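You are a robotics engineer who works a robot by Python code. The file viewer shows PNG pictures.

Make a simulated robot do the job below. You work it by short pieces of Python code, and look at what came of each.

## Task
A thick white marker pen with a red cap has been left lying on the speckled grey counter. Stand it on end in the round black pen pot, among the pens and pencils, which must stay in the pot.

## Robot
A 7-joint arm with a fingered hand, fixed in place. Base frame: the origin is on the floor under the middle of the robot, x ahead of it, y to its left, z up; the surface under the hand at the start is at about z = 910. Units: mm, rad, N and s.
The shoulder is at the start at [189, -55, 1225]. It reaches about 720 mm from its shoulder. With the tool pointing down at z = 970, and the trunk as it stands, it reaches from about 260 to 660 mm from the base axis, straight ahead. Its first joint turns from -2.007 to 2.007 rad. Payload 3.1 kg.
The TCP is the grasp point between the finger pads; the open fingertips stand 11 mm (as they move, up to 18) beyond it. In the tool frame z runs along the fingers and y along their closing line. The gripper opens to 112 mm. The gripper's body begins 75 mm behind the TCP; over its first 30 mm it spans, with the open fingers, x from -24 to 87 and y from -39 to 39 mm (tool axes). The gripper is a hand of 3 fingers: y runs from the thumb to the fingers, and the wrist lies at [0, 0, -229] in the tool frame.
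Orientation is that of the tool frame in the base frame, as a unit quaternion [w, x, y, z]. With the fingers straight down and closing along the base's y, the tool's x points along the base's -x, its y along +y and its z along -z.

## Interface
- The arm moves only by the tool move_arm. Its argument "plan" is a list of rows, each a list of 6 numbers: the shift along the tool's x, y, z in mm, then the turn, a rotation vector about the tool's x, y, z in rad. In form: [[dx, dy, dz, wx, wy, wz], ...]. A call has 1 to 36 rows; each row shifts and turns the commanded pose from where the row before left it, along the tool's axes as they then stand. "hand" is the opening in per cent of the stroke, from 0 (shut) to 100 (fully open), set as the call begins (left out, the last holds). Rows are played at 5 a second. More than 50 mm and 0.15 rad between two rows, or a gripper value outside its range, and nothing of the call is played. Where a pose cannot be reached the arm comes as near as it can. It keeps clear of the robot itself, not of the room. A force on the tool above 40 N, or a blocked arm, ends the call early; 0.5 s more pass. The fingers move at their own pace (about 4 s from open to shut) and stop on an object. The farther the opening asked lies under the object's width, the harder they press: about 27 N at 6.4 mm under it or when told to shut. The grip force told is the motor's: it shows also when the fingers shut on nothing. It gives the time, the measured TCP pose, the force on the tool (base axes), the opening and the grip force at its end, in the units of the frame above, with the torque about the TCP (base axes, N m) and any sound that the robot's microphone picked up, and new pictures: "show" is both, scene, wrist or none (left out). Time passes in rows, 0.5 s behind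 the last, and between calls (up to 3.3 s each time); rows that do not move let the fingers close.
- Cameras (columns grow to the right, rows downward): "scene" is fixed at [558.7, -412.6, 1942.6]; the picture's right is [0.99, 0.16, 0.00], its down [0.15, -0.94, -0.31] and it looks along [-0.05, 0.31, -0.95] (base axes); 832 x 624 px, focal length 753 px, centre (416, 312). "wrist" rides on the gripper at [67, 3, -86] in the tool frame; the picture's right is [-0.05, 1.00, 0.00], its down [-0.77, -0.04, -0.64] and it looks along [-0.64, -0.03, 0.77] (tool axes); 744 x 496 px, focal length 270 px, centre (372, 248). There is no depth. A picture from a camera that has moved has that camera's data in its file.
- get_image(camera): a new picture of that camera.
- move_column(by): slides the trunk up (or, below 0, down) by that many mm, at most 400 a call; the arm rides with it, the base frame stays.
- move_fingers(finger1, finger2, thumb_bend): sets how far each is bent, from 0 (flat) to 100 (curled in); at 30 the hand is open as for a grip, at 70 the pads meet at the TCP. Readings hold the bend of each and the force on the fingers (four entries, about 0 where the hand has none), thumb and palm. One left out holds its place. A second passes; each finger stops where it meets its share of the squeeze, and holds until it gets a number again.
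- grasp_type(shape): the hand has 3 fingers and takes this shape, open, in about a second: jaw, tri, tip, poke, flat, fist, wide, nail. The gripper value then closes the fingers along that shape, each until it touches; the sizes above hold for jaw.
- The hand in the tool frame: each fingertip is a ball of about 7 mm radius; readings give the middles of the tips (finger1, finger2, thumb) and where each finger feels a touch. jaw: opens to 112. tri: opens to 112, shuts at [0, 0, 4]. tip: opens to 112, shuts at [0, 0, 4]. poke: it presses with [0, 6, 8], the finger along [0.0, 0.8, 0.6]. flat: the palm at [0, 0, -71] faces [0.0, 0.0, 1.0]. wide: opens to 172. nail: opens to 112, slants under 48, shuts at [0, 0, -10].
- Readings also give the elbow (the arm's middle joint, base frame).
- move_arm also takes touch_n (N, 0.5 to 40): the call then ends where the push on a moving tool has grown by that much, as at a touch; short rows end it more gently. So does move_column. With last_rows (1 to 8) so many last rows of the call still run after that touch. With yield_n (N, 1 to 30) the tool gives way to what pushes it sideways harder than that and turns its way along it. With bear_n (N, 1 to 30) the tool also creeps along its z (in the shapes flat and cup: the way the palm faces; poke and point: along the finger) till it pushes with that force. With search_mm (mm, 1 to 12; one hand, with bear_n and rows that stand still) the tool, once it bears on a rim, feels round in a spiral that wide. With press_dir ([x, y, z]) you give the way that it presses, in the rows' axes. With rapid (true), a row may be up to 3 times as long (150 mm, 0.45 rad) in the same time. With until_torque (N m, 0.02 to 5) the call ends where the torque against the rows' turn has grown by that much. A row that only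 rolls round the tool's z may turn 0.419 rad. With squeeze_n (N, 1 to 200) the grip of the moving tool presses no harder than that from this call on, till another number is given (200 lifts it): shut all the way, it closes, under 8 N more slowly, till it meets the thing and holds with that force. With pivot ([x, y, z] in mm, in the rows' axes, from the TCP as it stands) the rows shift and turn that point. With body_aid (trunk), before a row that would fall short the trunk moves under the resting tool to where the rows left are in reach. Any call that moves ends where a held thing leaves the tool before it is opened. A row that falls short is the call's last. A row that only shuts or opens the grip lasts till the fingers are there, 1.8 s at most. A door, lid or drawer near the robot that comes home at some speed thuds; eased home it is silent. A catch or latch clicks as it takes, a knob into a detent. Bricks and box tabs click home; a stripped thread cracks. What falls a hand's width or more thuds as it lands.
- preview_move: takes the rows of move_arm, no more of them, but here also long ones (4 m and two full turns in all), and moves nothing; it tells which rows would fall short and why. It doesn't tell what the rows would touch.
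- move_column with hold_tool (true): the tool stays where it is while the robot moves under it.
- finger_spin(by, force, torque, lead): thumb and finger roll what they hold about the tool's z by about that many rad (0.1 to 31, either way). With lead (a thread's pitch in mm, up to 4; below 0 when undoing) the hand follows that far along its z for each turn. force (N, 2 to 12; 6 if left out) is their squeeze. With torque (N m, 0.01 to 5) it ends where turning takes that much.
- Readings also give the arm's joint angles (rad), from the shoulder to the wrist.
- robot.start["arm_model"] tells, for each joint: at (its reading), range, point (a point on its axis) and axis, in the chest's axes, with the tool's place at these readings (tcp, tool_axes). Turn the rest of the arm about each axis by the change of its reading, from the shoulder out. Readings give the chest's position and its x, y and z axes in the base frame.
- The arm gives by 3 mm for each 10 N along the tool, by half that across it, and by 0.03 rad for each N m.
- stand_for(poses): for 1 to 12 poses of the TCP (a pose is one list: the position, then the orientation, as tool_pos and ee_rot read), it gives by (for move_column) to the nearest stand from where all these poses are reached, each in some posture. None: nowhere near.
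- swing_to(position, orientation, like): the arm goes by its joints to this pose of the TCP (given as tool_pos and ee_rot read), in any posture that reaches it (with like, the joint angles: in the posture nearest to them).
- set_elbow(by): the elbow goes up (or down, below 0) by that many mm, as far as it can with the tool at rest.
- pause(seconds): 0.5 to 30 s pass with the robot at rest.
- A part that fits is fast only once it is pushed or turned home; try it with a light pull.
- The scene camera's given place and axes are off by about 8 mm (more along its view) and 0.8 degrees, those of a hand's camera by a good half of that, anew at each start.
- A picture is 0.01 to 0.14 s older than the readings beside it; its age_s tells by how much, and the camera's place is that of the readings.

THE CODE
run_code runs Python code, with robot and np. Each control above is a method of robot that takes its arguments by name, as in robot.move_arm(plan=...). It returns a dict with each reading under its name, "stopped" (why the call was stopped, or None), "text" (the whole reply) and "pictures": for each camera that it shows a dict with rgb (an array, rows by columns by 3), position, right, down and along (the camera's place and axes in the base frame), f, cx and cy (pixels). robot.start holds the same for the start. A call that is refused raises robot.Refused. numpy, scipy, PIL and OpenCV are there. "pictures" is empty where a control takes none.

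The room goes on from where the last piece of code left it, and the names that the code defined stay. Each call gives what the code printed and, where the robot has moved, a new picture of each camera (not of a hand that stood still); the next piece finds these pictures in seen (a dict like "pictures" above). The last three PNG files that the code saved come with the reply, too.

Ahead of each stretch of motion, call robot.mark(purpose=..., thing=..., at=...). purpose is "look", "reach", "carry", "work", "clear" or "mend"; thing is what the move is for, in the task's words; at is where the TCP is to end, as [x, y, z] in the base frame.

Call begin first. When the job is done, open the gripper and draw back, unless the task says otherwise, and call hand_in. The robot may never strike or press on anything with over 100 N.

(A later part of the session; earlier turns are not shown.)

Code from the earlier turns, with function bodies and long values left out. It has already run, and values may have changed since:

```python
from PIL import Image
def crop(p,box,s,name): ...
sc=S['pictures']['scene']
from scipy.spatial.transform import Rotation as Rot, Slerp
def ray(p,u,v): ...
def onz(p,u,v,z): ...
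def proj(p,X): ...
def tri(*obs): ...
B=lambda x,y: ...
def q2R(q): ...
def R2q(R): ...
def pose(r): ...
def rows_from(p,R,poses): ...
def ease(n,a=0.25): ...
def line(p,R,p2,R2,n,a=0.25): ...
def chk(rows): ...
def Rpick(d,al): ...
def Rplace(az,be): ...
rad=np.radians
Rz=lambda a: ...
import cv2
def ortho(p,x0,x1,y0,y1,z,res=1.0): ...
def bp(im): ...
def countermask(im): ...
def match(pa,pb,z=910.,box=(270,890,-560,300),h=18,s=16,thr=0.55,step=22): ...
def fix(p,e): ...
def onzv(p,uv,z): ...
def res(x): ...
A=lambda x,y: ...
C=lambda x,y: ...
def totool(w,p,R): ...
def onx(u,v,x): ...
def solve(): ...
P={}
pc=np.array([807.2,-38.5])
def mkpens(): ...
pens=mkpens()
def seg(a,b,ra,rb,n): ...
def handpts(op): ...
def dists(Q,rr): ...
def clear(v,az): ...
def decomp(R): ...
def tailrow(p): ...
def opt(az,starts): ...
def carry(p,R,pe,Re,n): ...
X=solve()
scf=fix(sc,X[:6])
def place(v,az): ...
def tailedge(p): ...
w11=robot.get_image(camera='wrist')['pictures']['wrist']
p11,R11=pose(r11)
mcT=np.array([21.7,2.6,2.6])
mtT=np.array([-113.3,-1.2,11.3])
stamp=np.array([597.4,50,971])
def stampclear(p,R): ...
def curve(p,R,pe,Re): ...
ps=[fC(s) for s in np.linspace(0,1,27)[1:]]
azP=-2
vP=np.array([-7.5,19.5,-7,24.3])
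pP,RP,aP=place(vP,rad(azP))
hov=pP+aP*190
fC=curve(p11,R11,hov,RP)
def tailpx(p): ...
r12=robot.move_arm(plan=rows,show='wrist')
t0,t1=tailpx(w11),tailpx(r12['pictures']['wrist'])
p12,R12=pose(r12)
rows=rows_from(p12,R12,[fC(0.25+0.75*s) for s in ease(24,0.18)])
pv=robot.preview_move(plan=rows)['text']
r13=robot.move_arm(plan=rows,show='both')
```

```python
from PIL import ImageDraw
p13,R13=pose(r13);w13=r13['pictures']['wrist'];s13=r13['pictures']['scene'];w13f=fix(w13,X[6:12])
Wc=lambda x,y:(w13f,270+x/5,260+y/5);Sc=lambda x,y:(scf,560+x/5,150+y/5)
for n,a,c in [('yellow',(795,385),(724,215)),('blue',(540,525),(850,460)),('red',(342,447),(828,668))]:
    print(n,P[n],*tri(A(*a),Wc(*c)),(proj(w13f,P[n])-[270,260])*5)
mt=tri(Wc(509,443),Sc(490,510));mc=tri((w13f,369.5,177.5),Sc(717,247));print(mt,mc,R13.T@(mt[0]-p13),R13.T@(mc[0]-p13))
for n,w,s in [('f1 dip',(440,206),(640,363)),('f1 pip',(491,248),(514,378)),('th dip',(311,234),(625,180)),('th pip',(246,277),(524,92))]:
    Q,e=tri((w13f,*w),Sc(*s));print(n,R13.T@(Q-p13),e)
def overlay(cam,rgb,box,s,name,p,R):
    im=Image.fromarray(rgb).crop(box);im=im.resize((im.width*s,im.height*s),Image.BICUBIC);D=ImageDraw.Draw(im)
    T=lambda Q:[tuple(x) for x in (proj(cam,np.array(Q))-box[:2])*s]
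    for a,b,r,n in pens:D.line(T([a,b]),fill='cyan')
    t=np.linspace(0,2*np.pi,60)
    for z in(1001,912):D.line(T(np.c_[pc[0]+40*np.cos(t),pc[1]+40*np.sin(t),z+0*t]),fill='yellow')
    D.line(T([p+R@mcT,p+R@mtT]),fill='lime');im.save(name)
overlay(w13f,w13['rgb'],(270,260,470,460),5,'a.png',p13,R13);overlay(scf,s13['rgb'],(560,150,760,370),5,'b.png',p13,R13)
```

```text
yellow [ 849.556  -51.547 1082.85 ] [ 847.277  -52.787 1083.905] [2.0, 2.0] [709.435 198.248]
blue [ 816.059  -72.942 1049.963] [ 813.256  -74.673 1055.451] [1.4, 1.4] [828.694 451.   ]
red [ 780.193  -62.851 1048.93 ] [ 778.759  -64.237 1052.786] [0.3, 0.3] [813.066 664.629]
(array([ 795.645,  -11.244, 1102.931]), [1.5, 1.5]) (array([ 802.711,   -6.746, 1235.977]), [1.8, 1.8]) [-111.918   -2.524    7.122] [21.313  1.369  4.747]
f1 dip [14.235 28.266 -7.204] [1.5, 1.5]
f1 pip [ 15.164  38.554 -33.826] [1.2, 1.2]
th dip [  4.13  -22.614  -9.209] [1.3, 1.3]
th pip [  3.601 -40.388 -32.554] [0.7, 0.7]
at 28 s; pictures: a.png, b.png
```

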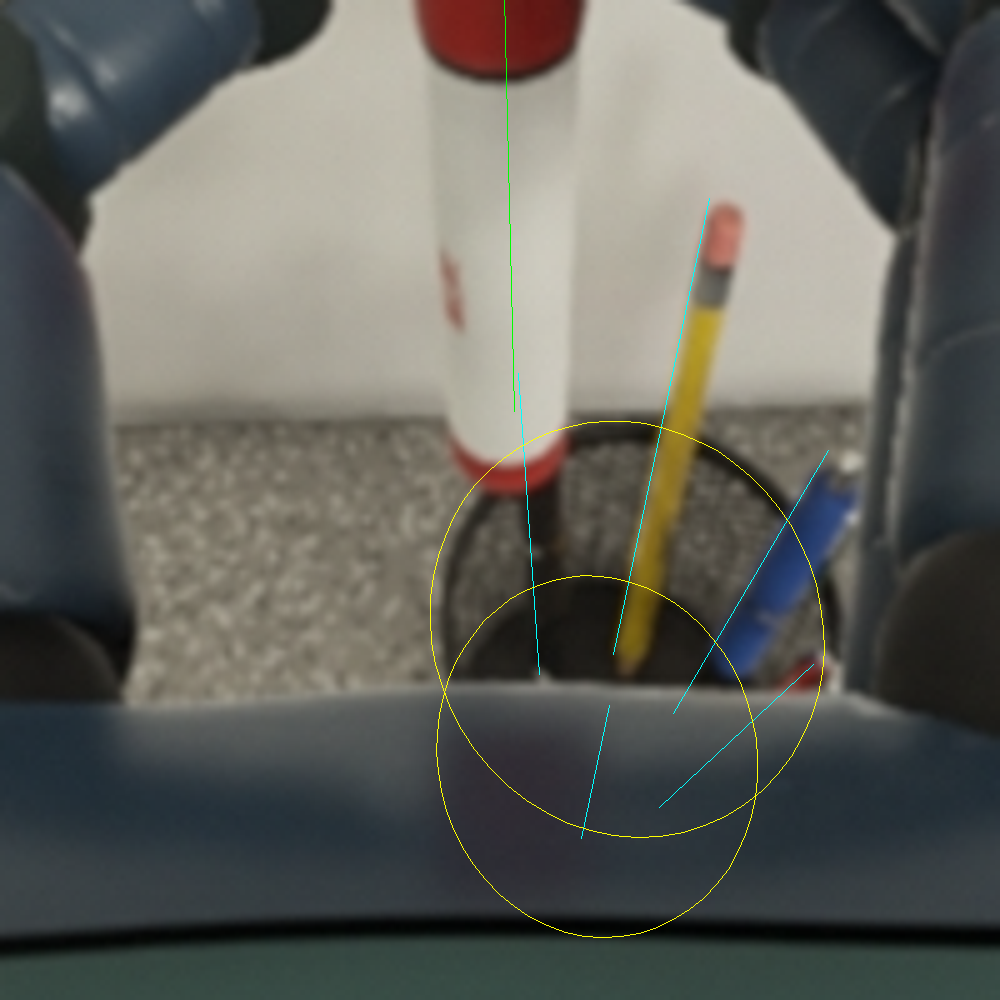

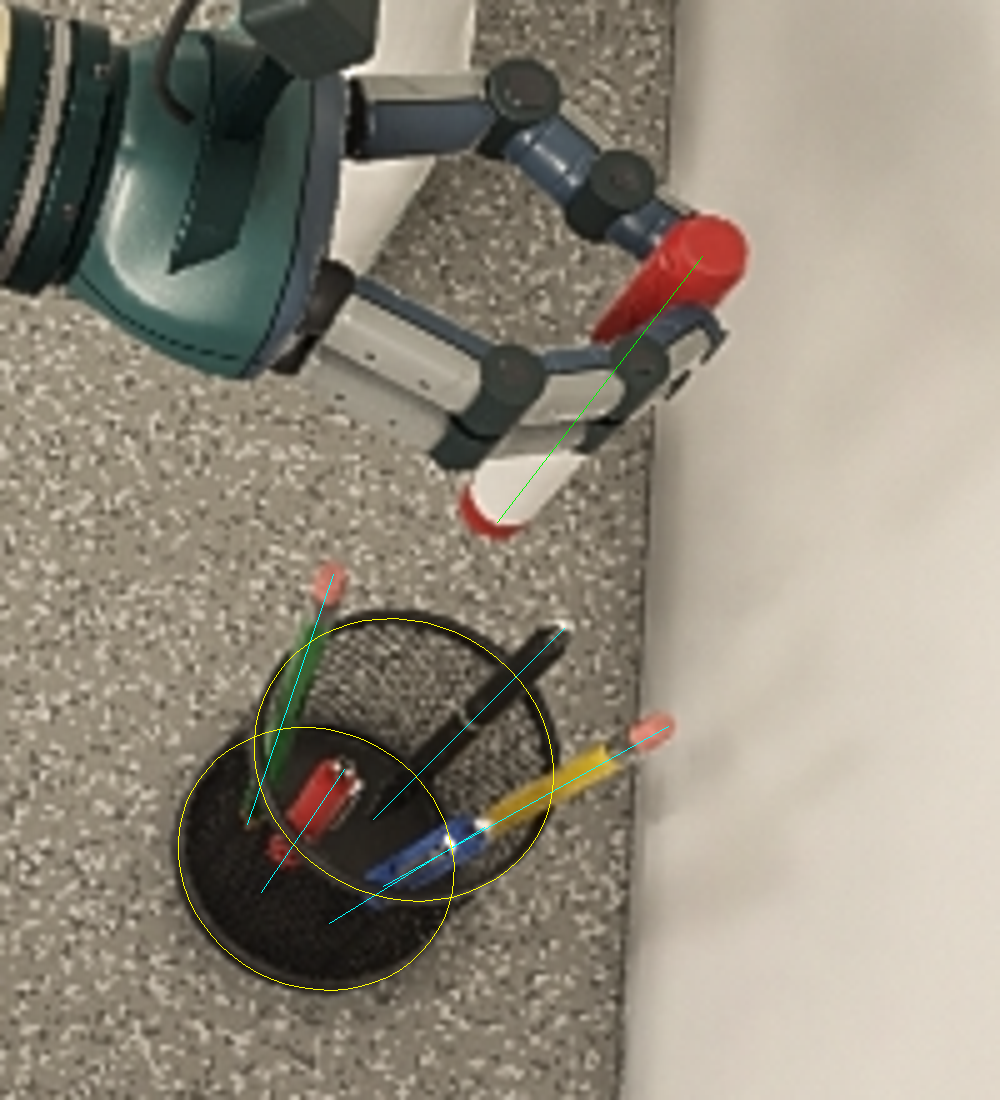

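```python
off=np.array([-1.5,-2.5,0]);P0={k:v.copy() for k,v in P.items()};pc0=pc.copy()
P={k:v+off for k,v in P0.items()};pc=pc0+off[:2];pens=mkpens();stamp=stamp+off
mcT=np.array([21.7,1.7,3.2]);mtT=np.array([-113.3,-2.2,6.2])
def handpts(op):
    H=[]
    for x,s in[(10,1),(-10,1),(0,-1)]:
        J=[(x,s*23,-75),(x,s*(38.5+0.35*op),-34),(x,1.5+s*(25+0.8*op),-10),(x,1+s*(14+op),4)];r=[9.5,9,8,7.3]
        for i in range(3):H.append(seg(J[i],J[i+1],r[i],r[i+1],7))
    for x in(-14,0,14):H.append(seg((x,-29,-81),(x,29,-81),10,10,9))
    H.append(seg((20,0,-115),(72,3,-98),10,18,7))
    return np.vstack(H)
H0,H1=handpts(0),handpts(4.5)
azP=-2;vP=np.array([-9.5,20,-6.5,24.]);pP,RP,aP=place(vP,rad(azP))
c=clear(vP,rad(azP));print([x.round(1) for x in c],pP,(pP-229*RP[:,2]).round(0),stampclear(pP,RP))
mid=pP+aP*85
rows=rows_from(p13,R13,line(p13,R13,mid,RP,9,0.35));chk(rows)
pv=robot.preview_move(plan=rows)['text'];assert pv.startswith('every row') and min(x.min() for x in c)>1,pv
robot.mark(purpose='carry',thing='white marker pen with a red cap',at=[float(x) for x in pP])
r14=robot.move_arm(plan=rows,show='both');print(r14['text'],mid)
p14,R14=pose(r14);scs=dict(scf);scs['position']=scf['position']+off
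overlay(fix(r14['pictures']['wrist'],X[6:12]),r14['pictures']['wrist']['rgb'],(250,150,520,420),4,'a.png',p14,R14)
overlay(scs,r14['pictures']['scene']['rgb'],(540,180,720,360),6,'b.png',p14,R14)
```

```text
[array([ 5.4, 26. , 11.1, 27.9, 19.7,  5. ]), array([ 4.4, 33.7, 19.3, 27.7,  3.3,  7.4]), array([ 7.3, 32.2, 21.3, 24.7,  0.7,  7.6])] [ 795.077  -16.439 1026.894] [ 566.   -8. 1037.] 69.91979422729446
9 rows; max 17.7 0.005
Traceback (most recent call last):
  File "code29", line 18, in <module>
    pv=robot.preview_move(plan=rows)['text'];assert pv.startswith('every row') and min(x.min() for x in c)>1,pv
                                                    ^^^^^^^^^^^^^^^^^^^^^^^^^^^^^^^^^^^^^^^^^^^^^^^^^^^^^^^^
AssertionError: every row is in reach
fingertips at the last pose, as now bent (base frame): [[802.0, -28.0, 1122.0], [801.0, -29.0, 1102.0], [802.0, -1.0, 1110.0]]
at 28 s; pictures: scene, wrist
```

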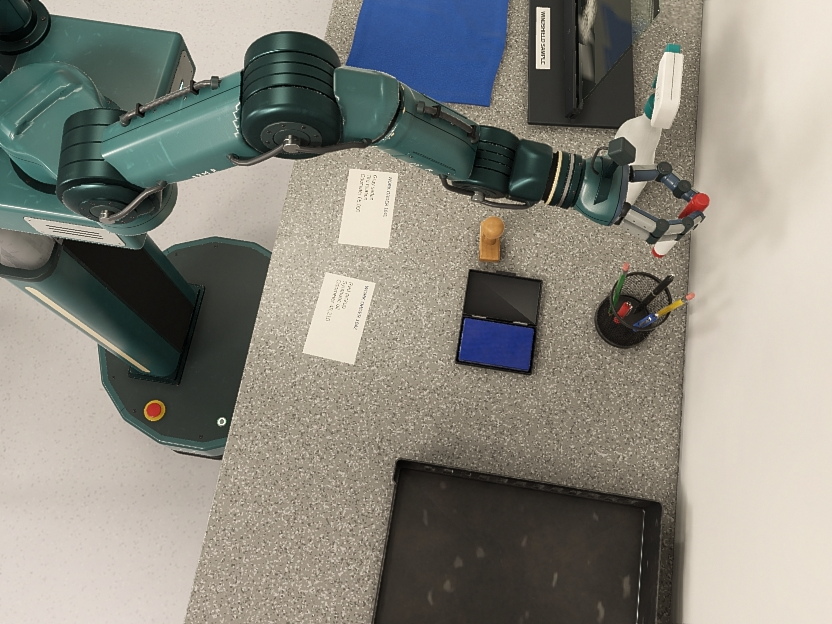

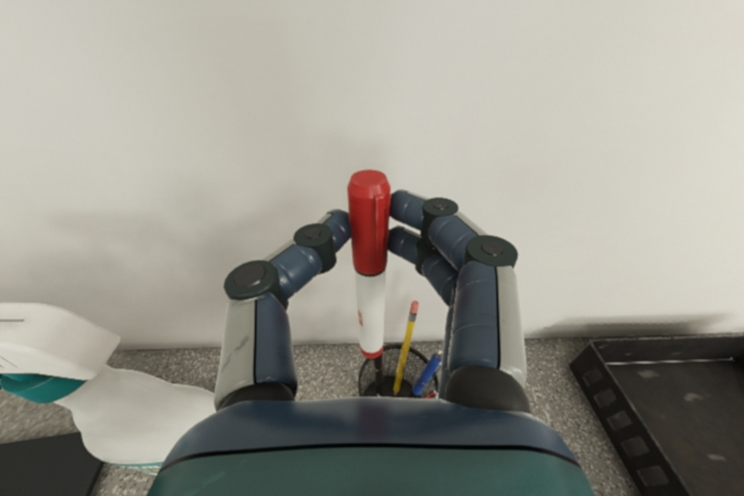

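```python
azP=-2.5;vP=np.array([-9,20,-6.5,25.5]);pP,RP,aP=place(vP,rad(azP))
c=clear(vP,rad(azP));print([x.round(1) for x in c],pP,(pP-229*RP[:,2]).round(0),stampclear(pP,RP))
mid=pP+aP*85
rows=rows_from(p13,R13,line(p13,R13,mid,RP,9,0.35));chk(rows)
pv=robot.preview_move(plan=rows)['text'];assert pv.startswith('every row') and min(x.min() for x in c)>1,pv
robot.mark(purpose='carry',thing='white marker pen with a red cap',at=[float(x) for x in pP])
r14=robot.move_arm(plan=rows,show='both');print(r14['text'],mid)
p14,R14=pose(r14);scs=dict(scf);scs['position']=scf['position']+off
overlay(fix(r14['pictures']['wrist'],X[6:12]),r14['pictures']['wrist']['rgb'],(250,150,520,420),4,'a.png',p14,R14)
overlay(scs,r14['pictures']['scene']['rgb'],(540,180,720,360),6,'b.png',p14,R14)
```

```text
[array([ 5.7, 25.7, 10.6, 27.8, 19.8,  4.1]), array([ 3.2, 34.2, 18.9, 28.8,  4.6,  7.6]), array([ 6. , 32.7, 20.8, 25.8,  2. ,  7.8])] [ 795.168  -15.149 1026.83 ] [ 567.   -5. 1036.] 67.2020962869663
9 rows; max 17.7 0.005
t: 29.7
tool_pos: [798.3, -12.8, 1110.4]
ee_rot: [0.04, 0.721, 0.009, 0.692]
contact_force: [0.2, -0.4, -1.1]
ft_torque: [0.02, -0.01, -0.02]
grip_width: 13.5
grasp_force: 9.2
shape: jaw
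bend: [65.0, 66.0, 66.0]
finger forces: [3.6, 5.1, 0.0, 0.0, 8.8, 0.0]
fingertips: [[9.6, 13.7, 4.2], [-10.3, 13.4, 3.9], [-0.2, -14.7, 4.4]]
touch: [[9.6, 8.5, 3.0], [-10.6, 10.0, 3.8], [-0.1, -9.6, 4.0]]
joint angles: [0.548, -0.728, 1.253, 1.267, 0.283, -0.932, 1.339]
elbow: [409.7, -31.0, 1285.5]
joints allow a turn about the tool's z of: [1.745, -4.363]
trunk travel left (down, up): [-822.0, 168.0]
chest position: [2.2, 1.0, 1244.4]
chest axes: [[1.0, 0.0, -0.0023], [0.0, 1.0, -0.0006], [0.0023, 0.0006, 1.0]] [ 796.741  -11.688 1111.744]
at 30 s; pictures: scene, wrist, a.png, b.png
```

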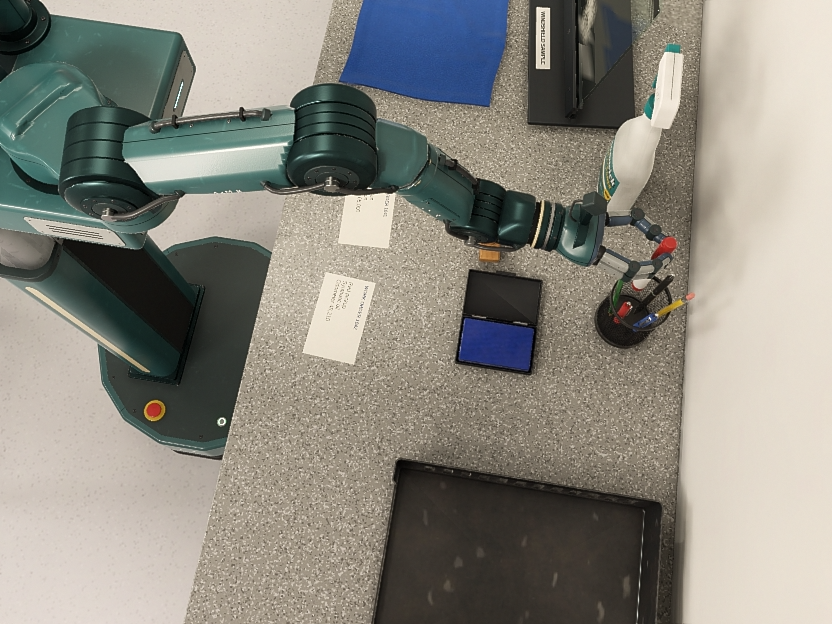

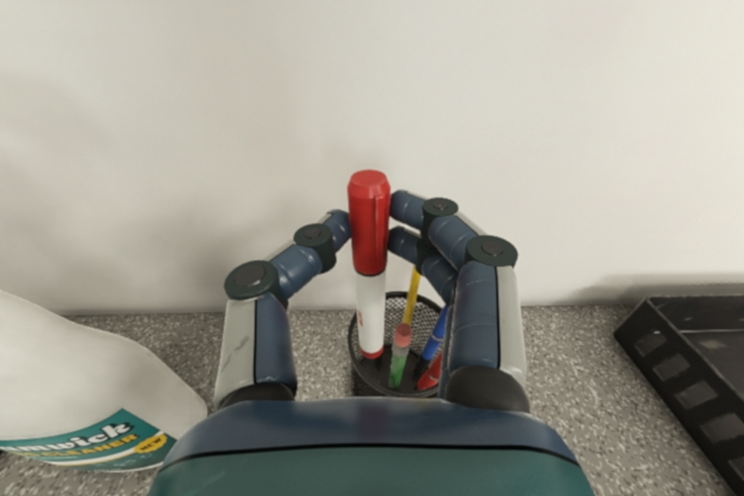

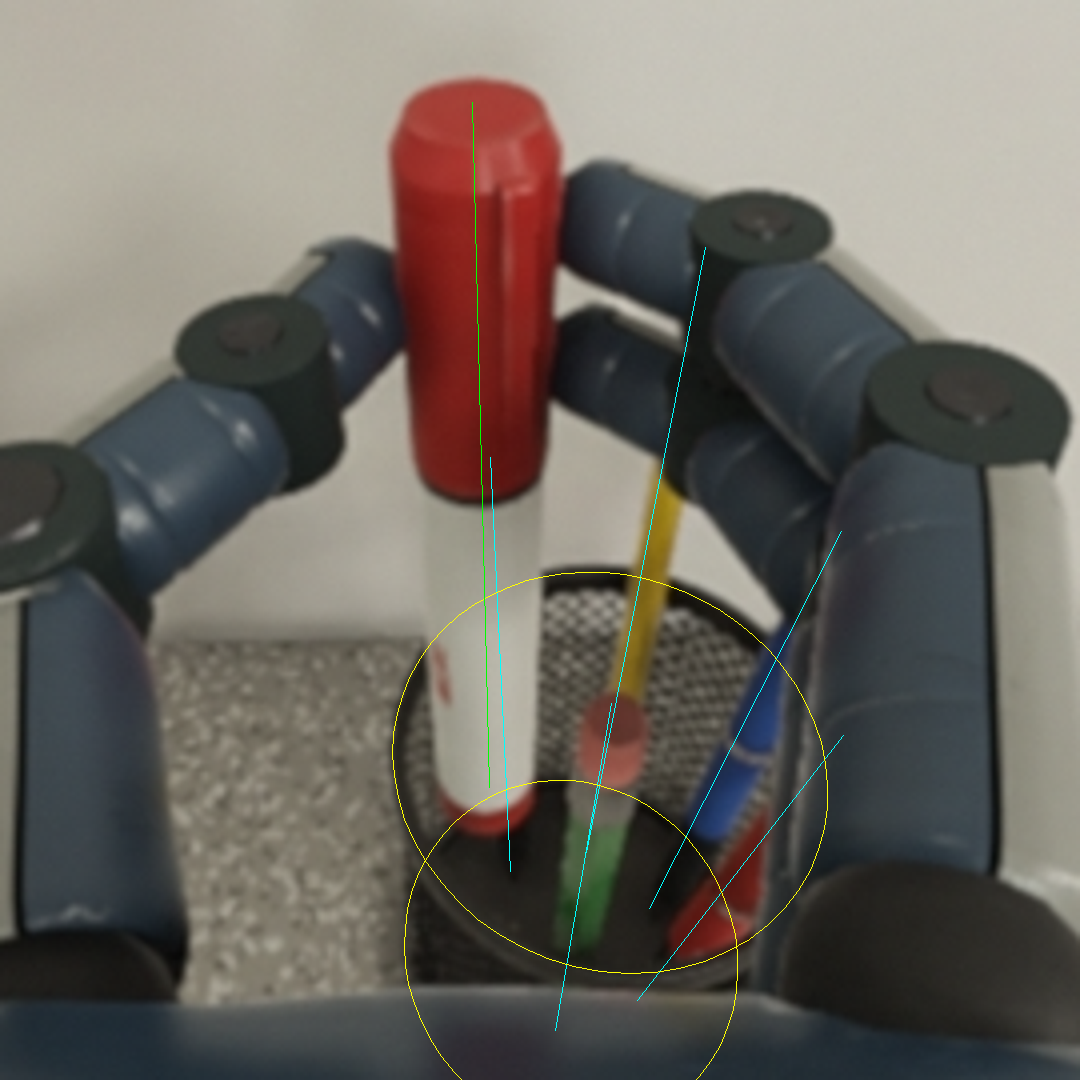

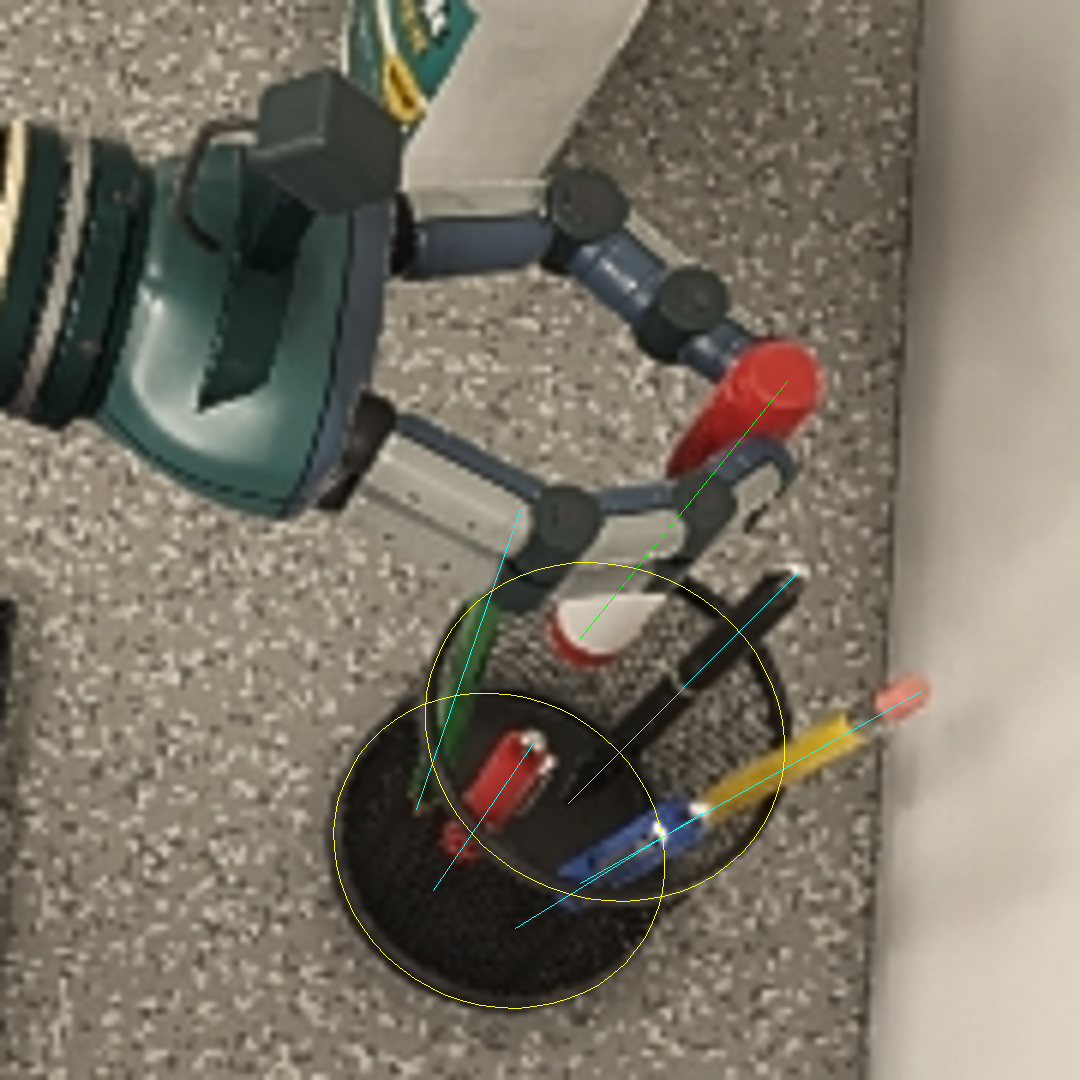

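```python
near=pP+aP*6
ps=line(p14,R14,near,RP,16,0.01)+[(pP+aP*h,RP) for h in (3.5,1.5,0,-1.5,-3,-4.5)]
rows=rows_from(p14,R14,ps);chk(rows)
pv=robot.preview_move(plan=rows)['text'];assert pv.startswith('every row'),pv
robot.mark(purpose='carry',thing='white marker pen with a red cap',at=[float(x) for x in pP])
r15=robot.move_arm(plan=rows,touch_n=2,show='both');print(r15['text'],pP)
p15,R15=pose(r15);print('tail',p15+R15@mtT,'cap',p15+R15@mcT)
overlay(fix(r15['pictures']['wrist'],X[6:12]),r15['pictures']['wrist']['rgb'],(250,130,540,420),4,'a.png',p15,R15)
crop(r15['pictures']['scene'],(530,200,710,360),6,'b.png')
```

```text
22 rows; max 4.9 0.0
t: 34.8
tool_pos: [794.7, -15.7, 1026.0]
ee_rot: [0.04, 0.721, 0.008, 0.692]
contact_force: [0.1, 0.4, 0.4]
ft_torque: [0.01, 0.03, 0.01]
grip_width: 13.9
grasp_force: 9.3
shape: jaw
bend: [65.0, 65.0, 66.0]
finger forces: [4.0, 4.9, 0.0, 0.0, 8.8, 0.0]
fingertips: [[10.2, 14.7, 3.5], [-9.2, 14.1, 4.0], [0.1, -12.8, 2.8]]
touch: [[9.7, 10.4, 3.6], [-10.0, 8.9, 3.9], [0.3, -7.6, 4.1]]
joint angles: [0.457, -0.606, 1.566, 1.03, 0.232, -0.998, 1.382]
elbow: [417.5, -25.7, 1211.9]
joints allow a turn about the tool's z of: [1.745, -4.363]
trunk travel left (down, up): [-822.0, 168.0]
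chest position: [1.9, 1.2, 1244.4]
chest axes: [[1.0, 0.0, -0.002], [0.0, 1.0, -0.0007], [0.002, 0.0007, 1.0]]
stopped in row 22: the force on the tool changed by as much as was asked; the commanded pose now lies on the row's line, as far along as the tool got [ 795.168  -15.149 1026.83 ]
tail [796.17  -21.373 912.661] cap [ 798.742  -16.092 1047.622]
at 35 s; pictures: scene, wrist, a.png, b.png
```

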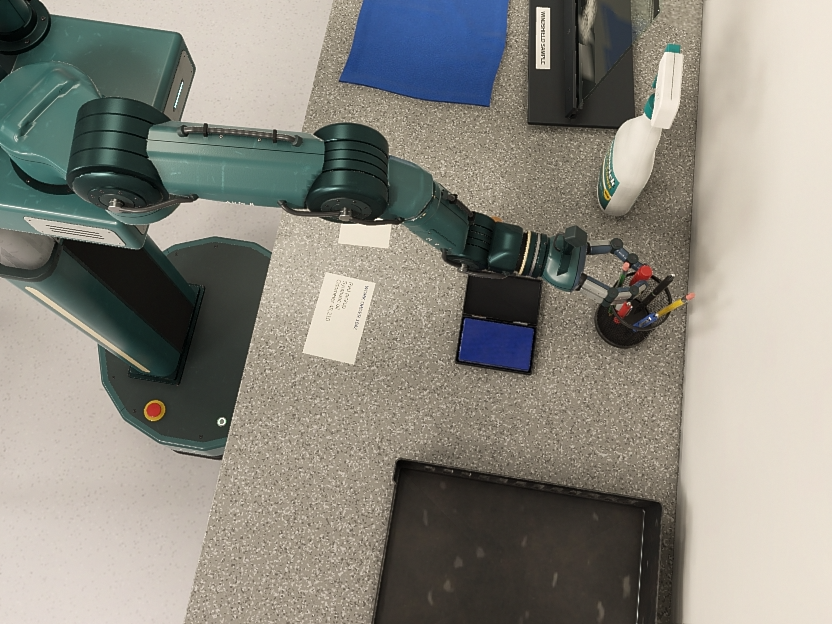

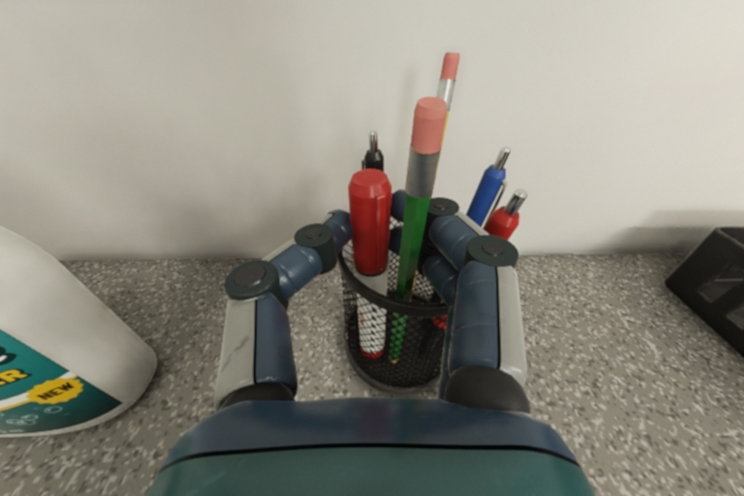

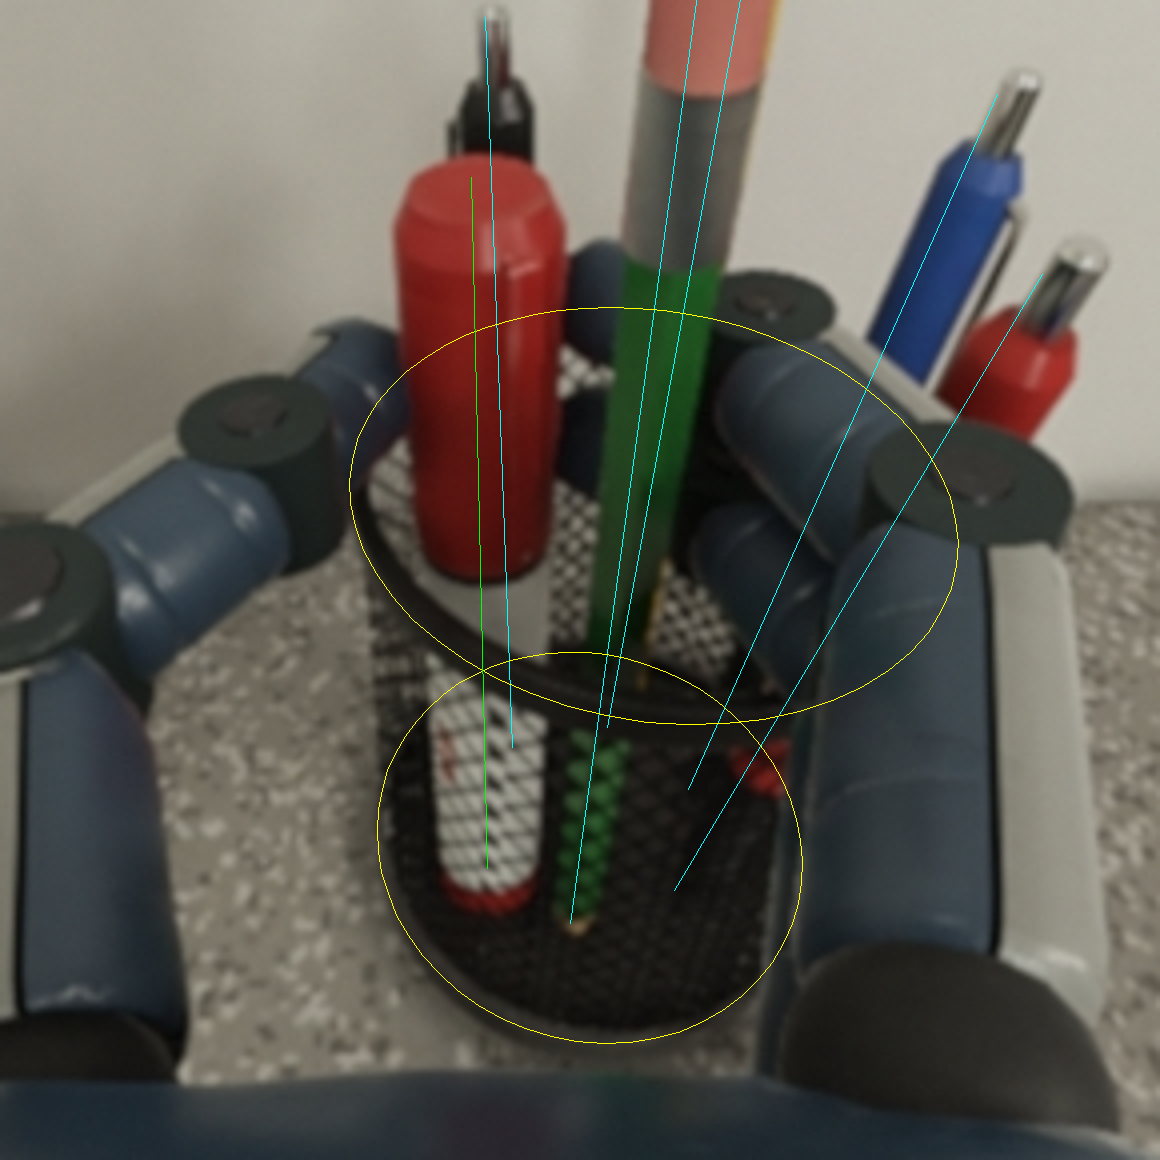

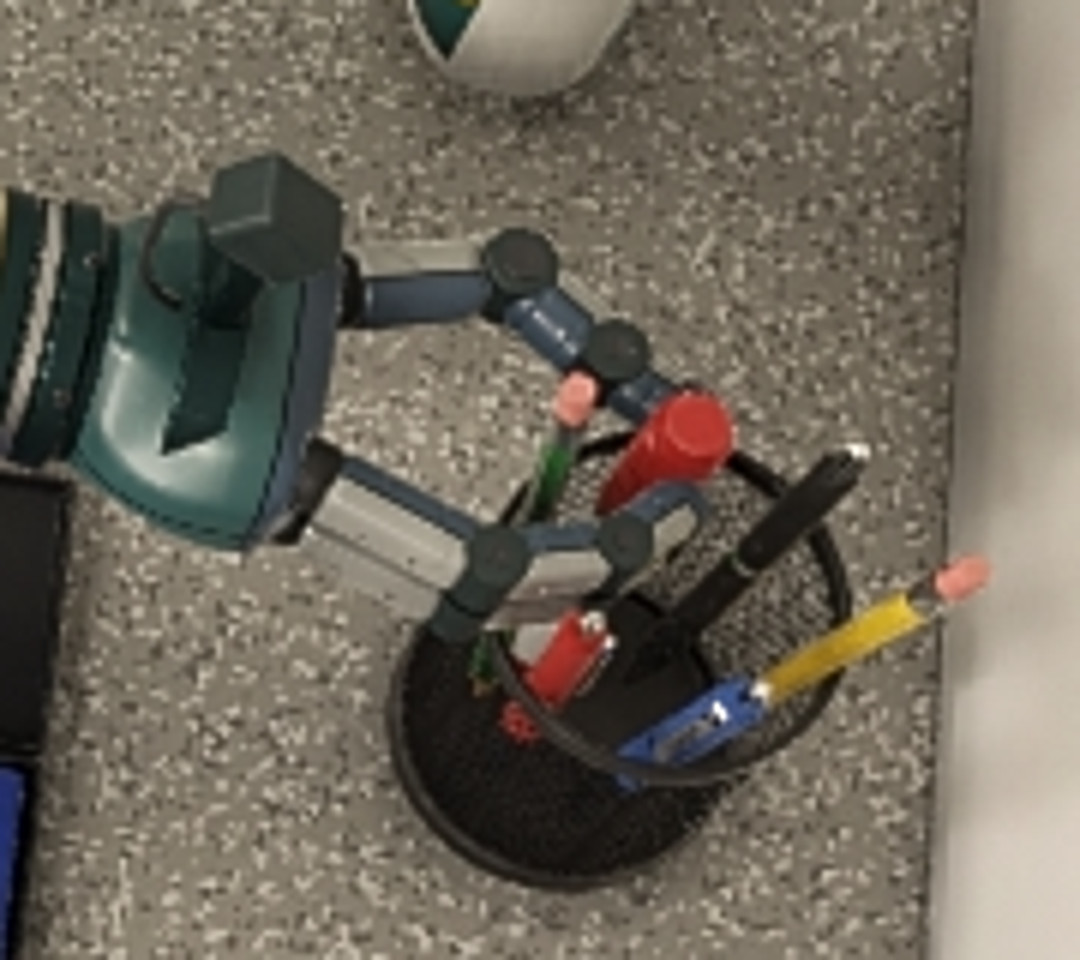

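```python
robot.mark(purpose='clear',thing='white marker pen with a red cap',at=[float(x) for x in p15])
r16=robot.move_arm(plan=[[0]*6],hand=21,show='both');print(r16['text'])
crop(r16['pictures']['wrist'],(250,130,540,420),4,'a.png')
crop(r16['pictures']['scene'],(530,200,710,360),6,'b.png')
```

```text
t: 35.9
tool_pos: [794.7, -15.8, 1025.8]
ee_rot: [0.04, 0.721, 0.008, 0.692]
contact_force: [0.7, -0.5, 0.7]
mean force: [-0.05, -0.08, 0.42]
ft_torque: [0.04, -0.05, -0.02]
grip_width: 22.9
grasp_force: 0.2
shape: jaw
bend: [62.0, 62.0, 62.0]
finger forces: [0.0, 0.0, 0.0, 0.1, 0.0, 0.0]
fingertips: [[10.1, 19.5, 4.3], [-9.7, 17.8, 3.5], [-0.5, -19.6, 4.0]]
joint angles: [0.457, -0.606, 1.566, 1.03, 0.232, -1.0, 1.382]
elbow: [417.5, -25.7, 1211.9]
joints allow a turn about the tool's z of: [1.745, -4.363]
trunk travel left (down, up): [-822.0, 168.0]
chest position: [2.1, 1.1, 1244.4]
chest axes: [[1.0, 0.0, -0.0022], [0.0, 1.0, -0.0006], [0.0022, 0.0006, 1.0]]
at 36 s; pictures: scene, wrist, a.png, b.png
```

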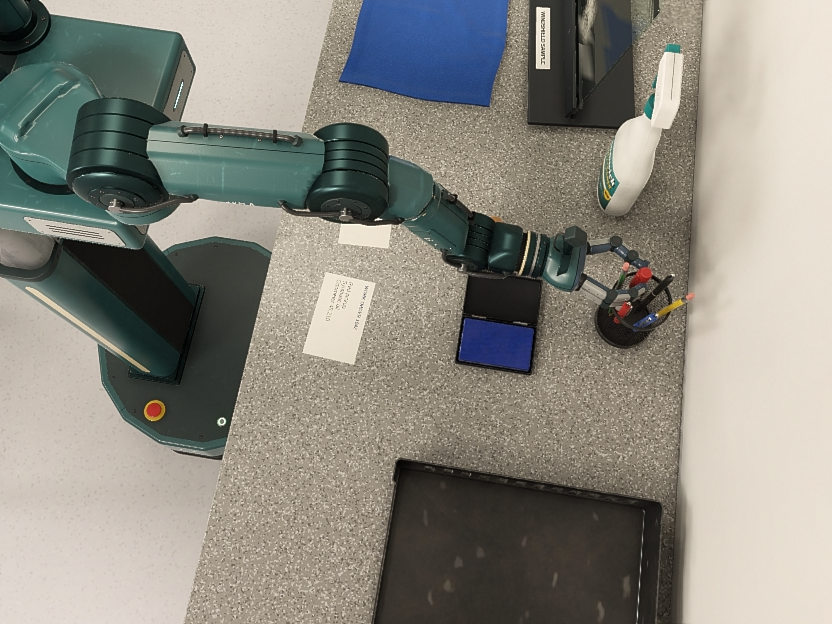

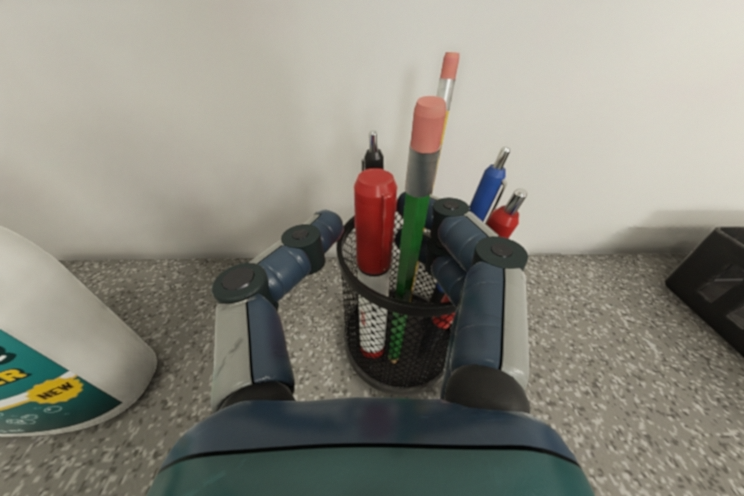

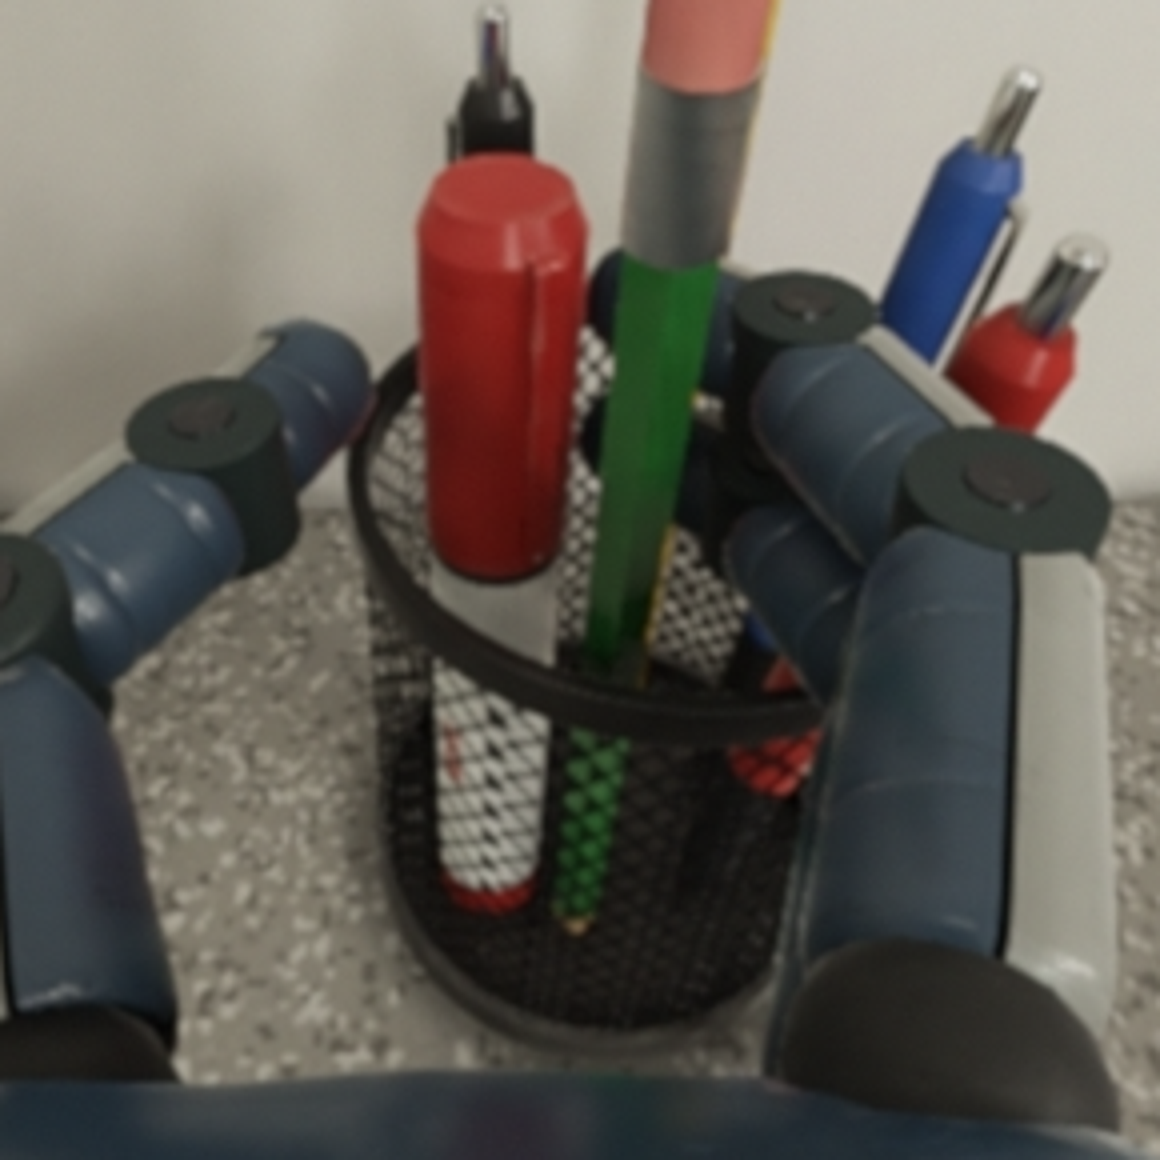

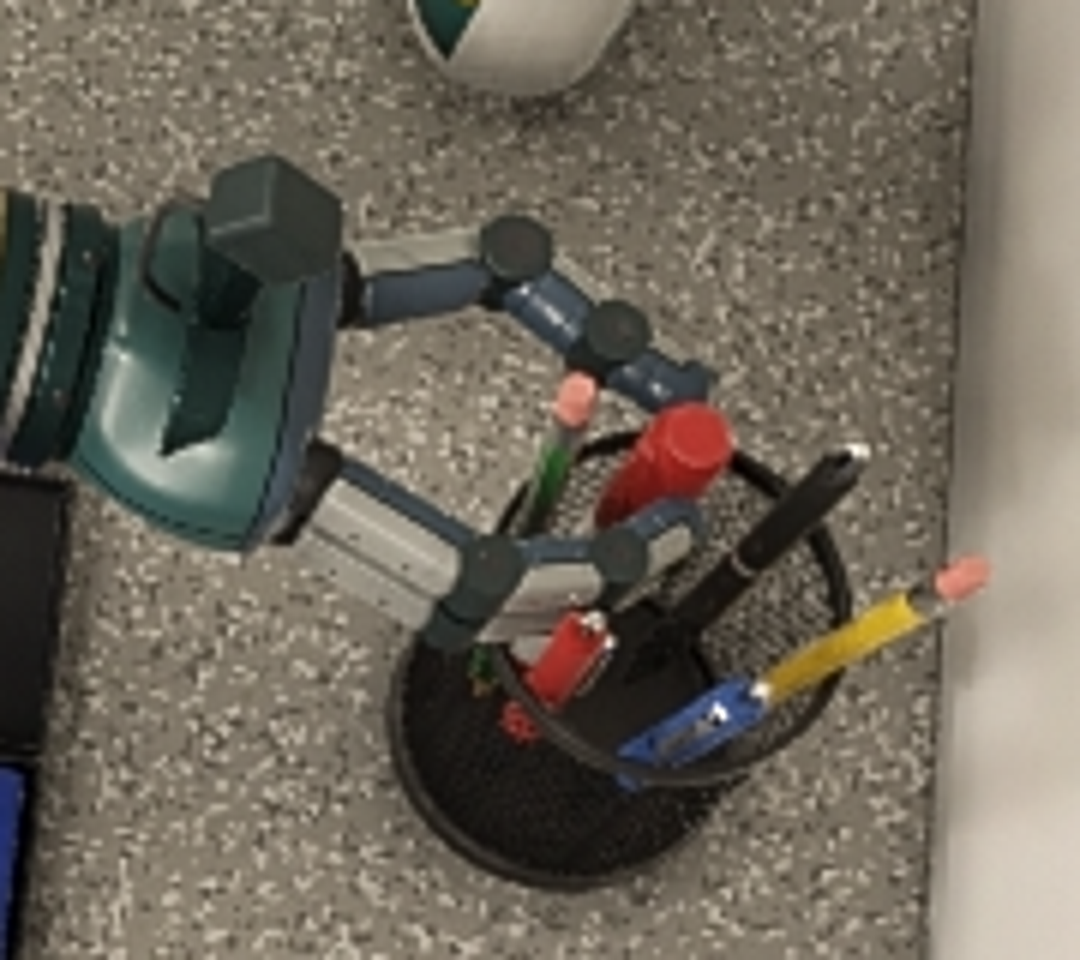

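```python
p16,R16=pose(r16);up=p16+aP*105;end=up+np.array([-150,0,70.]);Rend=Rplace(rad(-2.5),rad(18))
robot.mark(purpose='clear',thing='round black pen pot',at=[float(x) for x in end])
ps1=line(p16,R16,up,R16,10,0.35)
w=Rot.from_matrix(R16.T@Rend).as_rotvec();c=up+np.array([-25,0,60.])
ps2=[((1-s)**2*up+2*s*(1-s)*c+s*s*end,R16@Rot.from_rotvec(w*s).as_matrix()) for s in ease(12,0.3)]
pv=robot.preview_move(plan=rows_from(p16,R16,ps1+ps2))['text'];assert pv.startswith('every row'),pv
r17=robot.move_arm(plan=rows_from(p16,R16,ps1));print(r17['text'])
if r17['stopped'] is None and max(r17['finger forces'])<0.3:
    r18=robot.move_arm(plan=rows_from(up,R16,ps2),hand=100,show='both');print(r18['text'])
    Image.fromarray(np.hstack([i['rgb'][240:370,580:710] for i in (sc,r18['pictures']['scene'])])).resize((1560,780),Image.BICUBIC).save('a.png')
    crop(r18['pictures']['wrist'],(310,130,470,320),5,'b.png')
    Image.fromarray(np.clip(2*np.abs(sc['rgb'].astype(int)-r18['pictures']['scene']['rgb']),0,255).astype(np.uint8)).save('c.png')
```

```text
t: 38.1
tool_pos: [794.6, -10.8, 1129.7]
ee_rot: [0.04, 0.721, 0.008, 0.692]
contact_force: [-0.8, 0.2, -0.3]
ft_torque: [0.01, 0.03, 0.03]
grip_width: 23.4
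grasp_force: 0.1
shape: jaw
bend: [62.0, 62.0, 62.0]
finger forces: [0.0, 0.1, 0.0, 0.0, 0.0, 0.0]
fingertips: [[10.1, 19.5, 4.3], [-10.0, 18.6, 4.9], [0.7, -19.9, 3.6]]
joint angles: [0.55, -0.735, 1.178, 1.328, 0.291, -0.918, 1.33]
elbow: [405.1, -27.7, 1303.9]
joints allow a turn about the tool's z of: [1.745, -4.363]
trunk travel left (down, up): [-822.0, 168.0]
chest position: [1.9, 1.0, 1244.4]
chest axes: [[1.0, 0.0, -0.0021], [0.0, 1.0, -0.0006], [0.0021, 0.0006, 1.0]]
t: 40.8
tool_pos: [645.4, -10.8, 1199.8]
ee_rot: [0.013, 0.807, -0.014, 0.59]
contact_force: [-1.0, 0.7, 0.5]
ft_torque: [-0.01, -0.01, 0.02]
grip_width: 110.8
grasp_force: 0.1
shape: jaw
bend: [30.0, 30.0, 31.0]
finger forces: [0.1, 0.0, 0.0, 0.1, 0.0, 0.0]
fingertips: [[10.3, 63.4, 4.3], [-10.3, 62.5, 5.6], [-0.7, -63.2, 2.8]]
joint angles: [0.733, -1.066, 0.429, 2.152, 0.531, -0.754, 1.281]
elbow: [288.0, -52.7, 1442.7]
joints allow a turn about the tool's z of: [2.443, -4.538]
trunk travel left (down, up): [-822.0, 168.0]
chest position: [1.4, -0.3, 1244.6]
chest axes: [[1.0, 0.0, -0.0013], [0.0, 1.0, -0.0004], [0.0013, 0.0004, 1.0]]
at 41 s; pictures: scene, wrist, a.png, b.png, c.png
```

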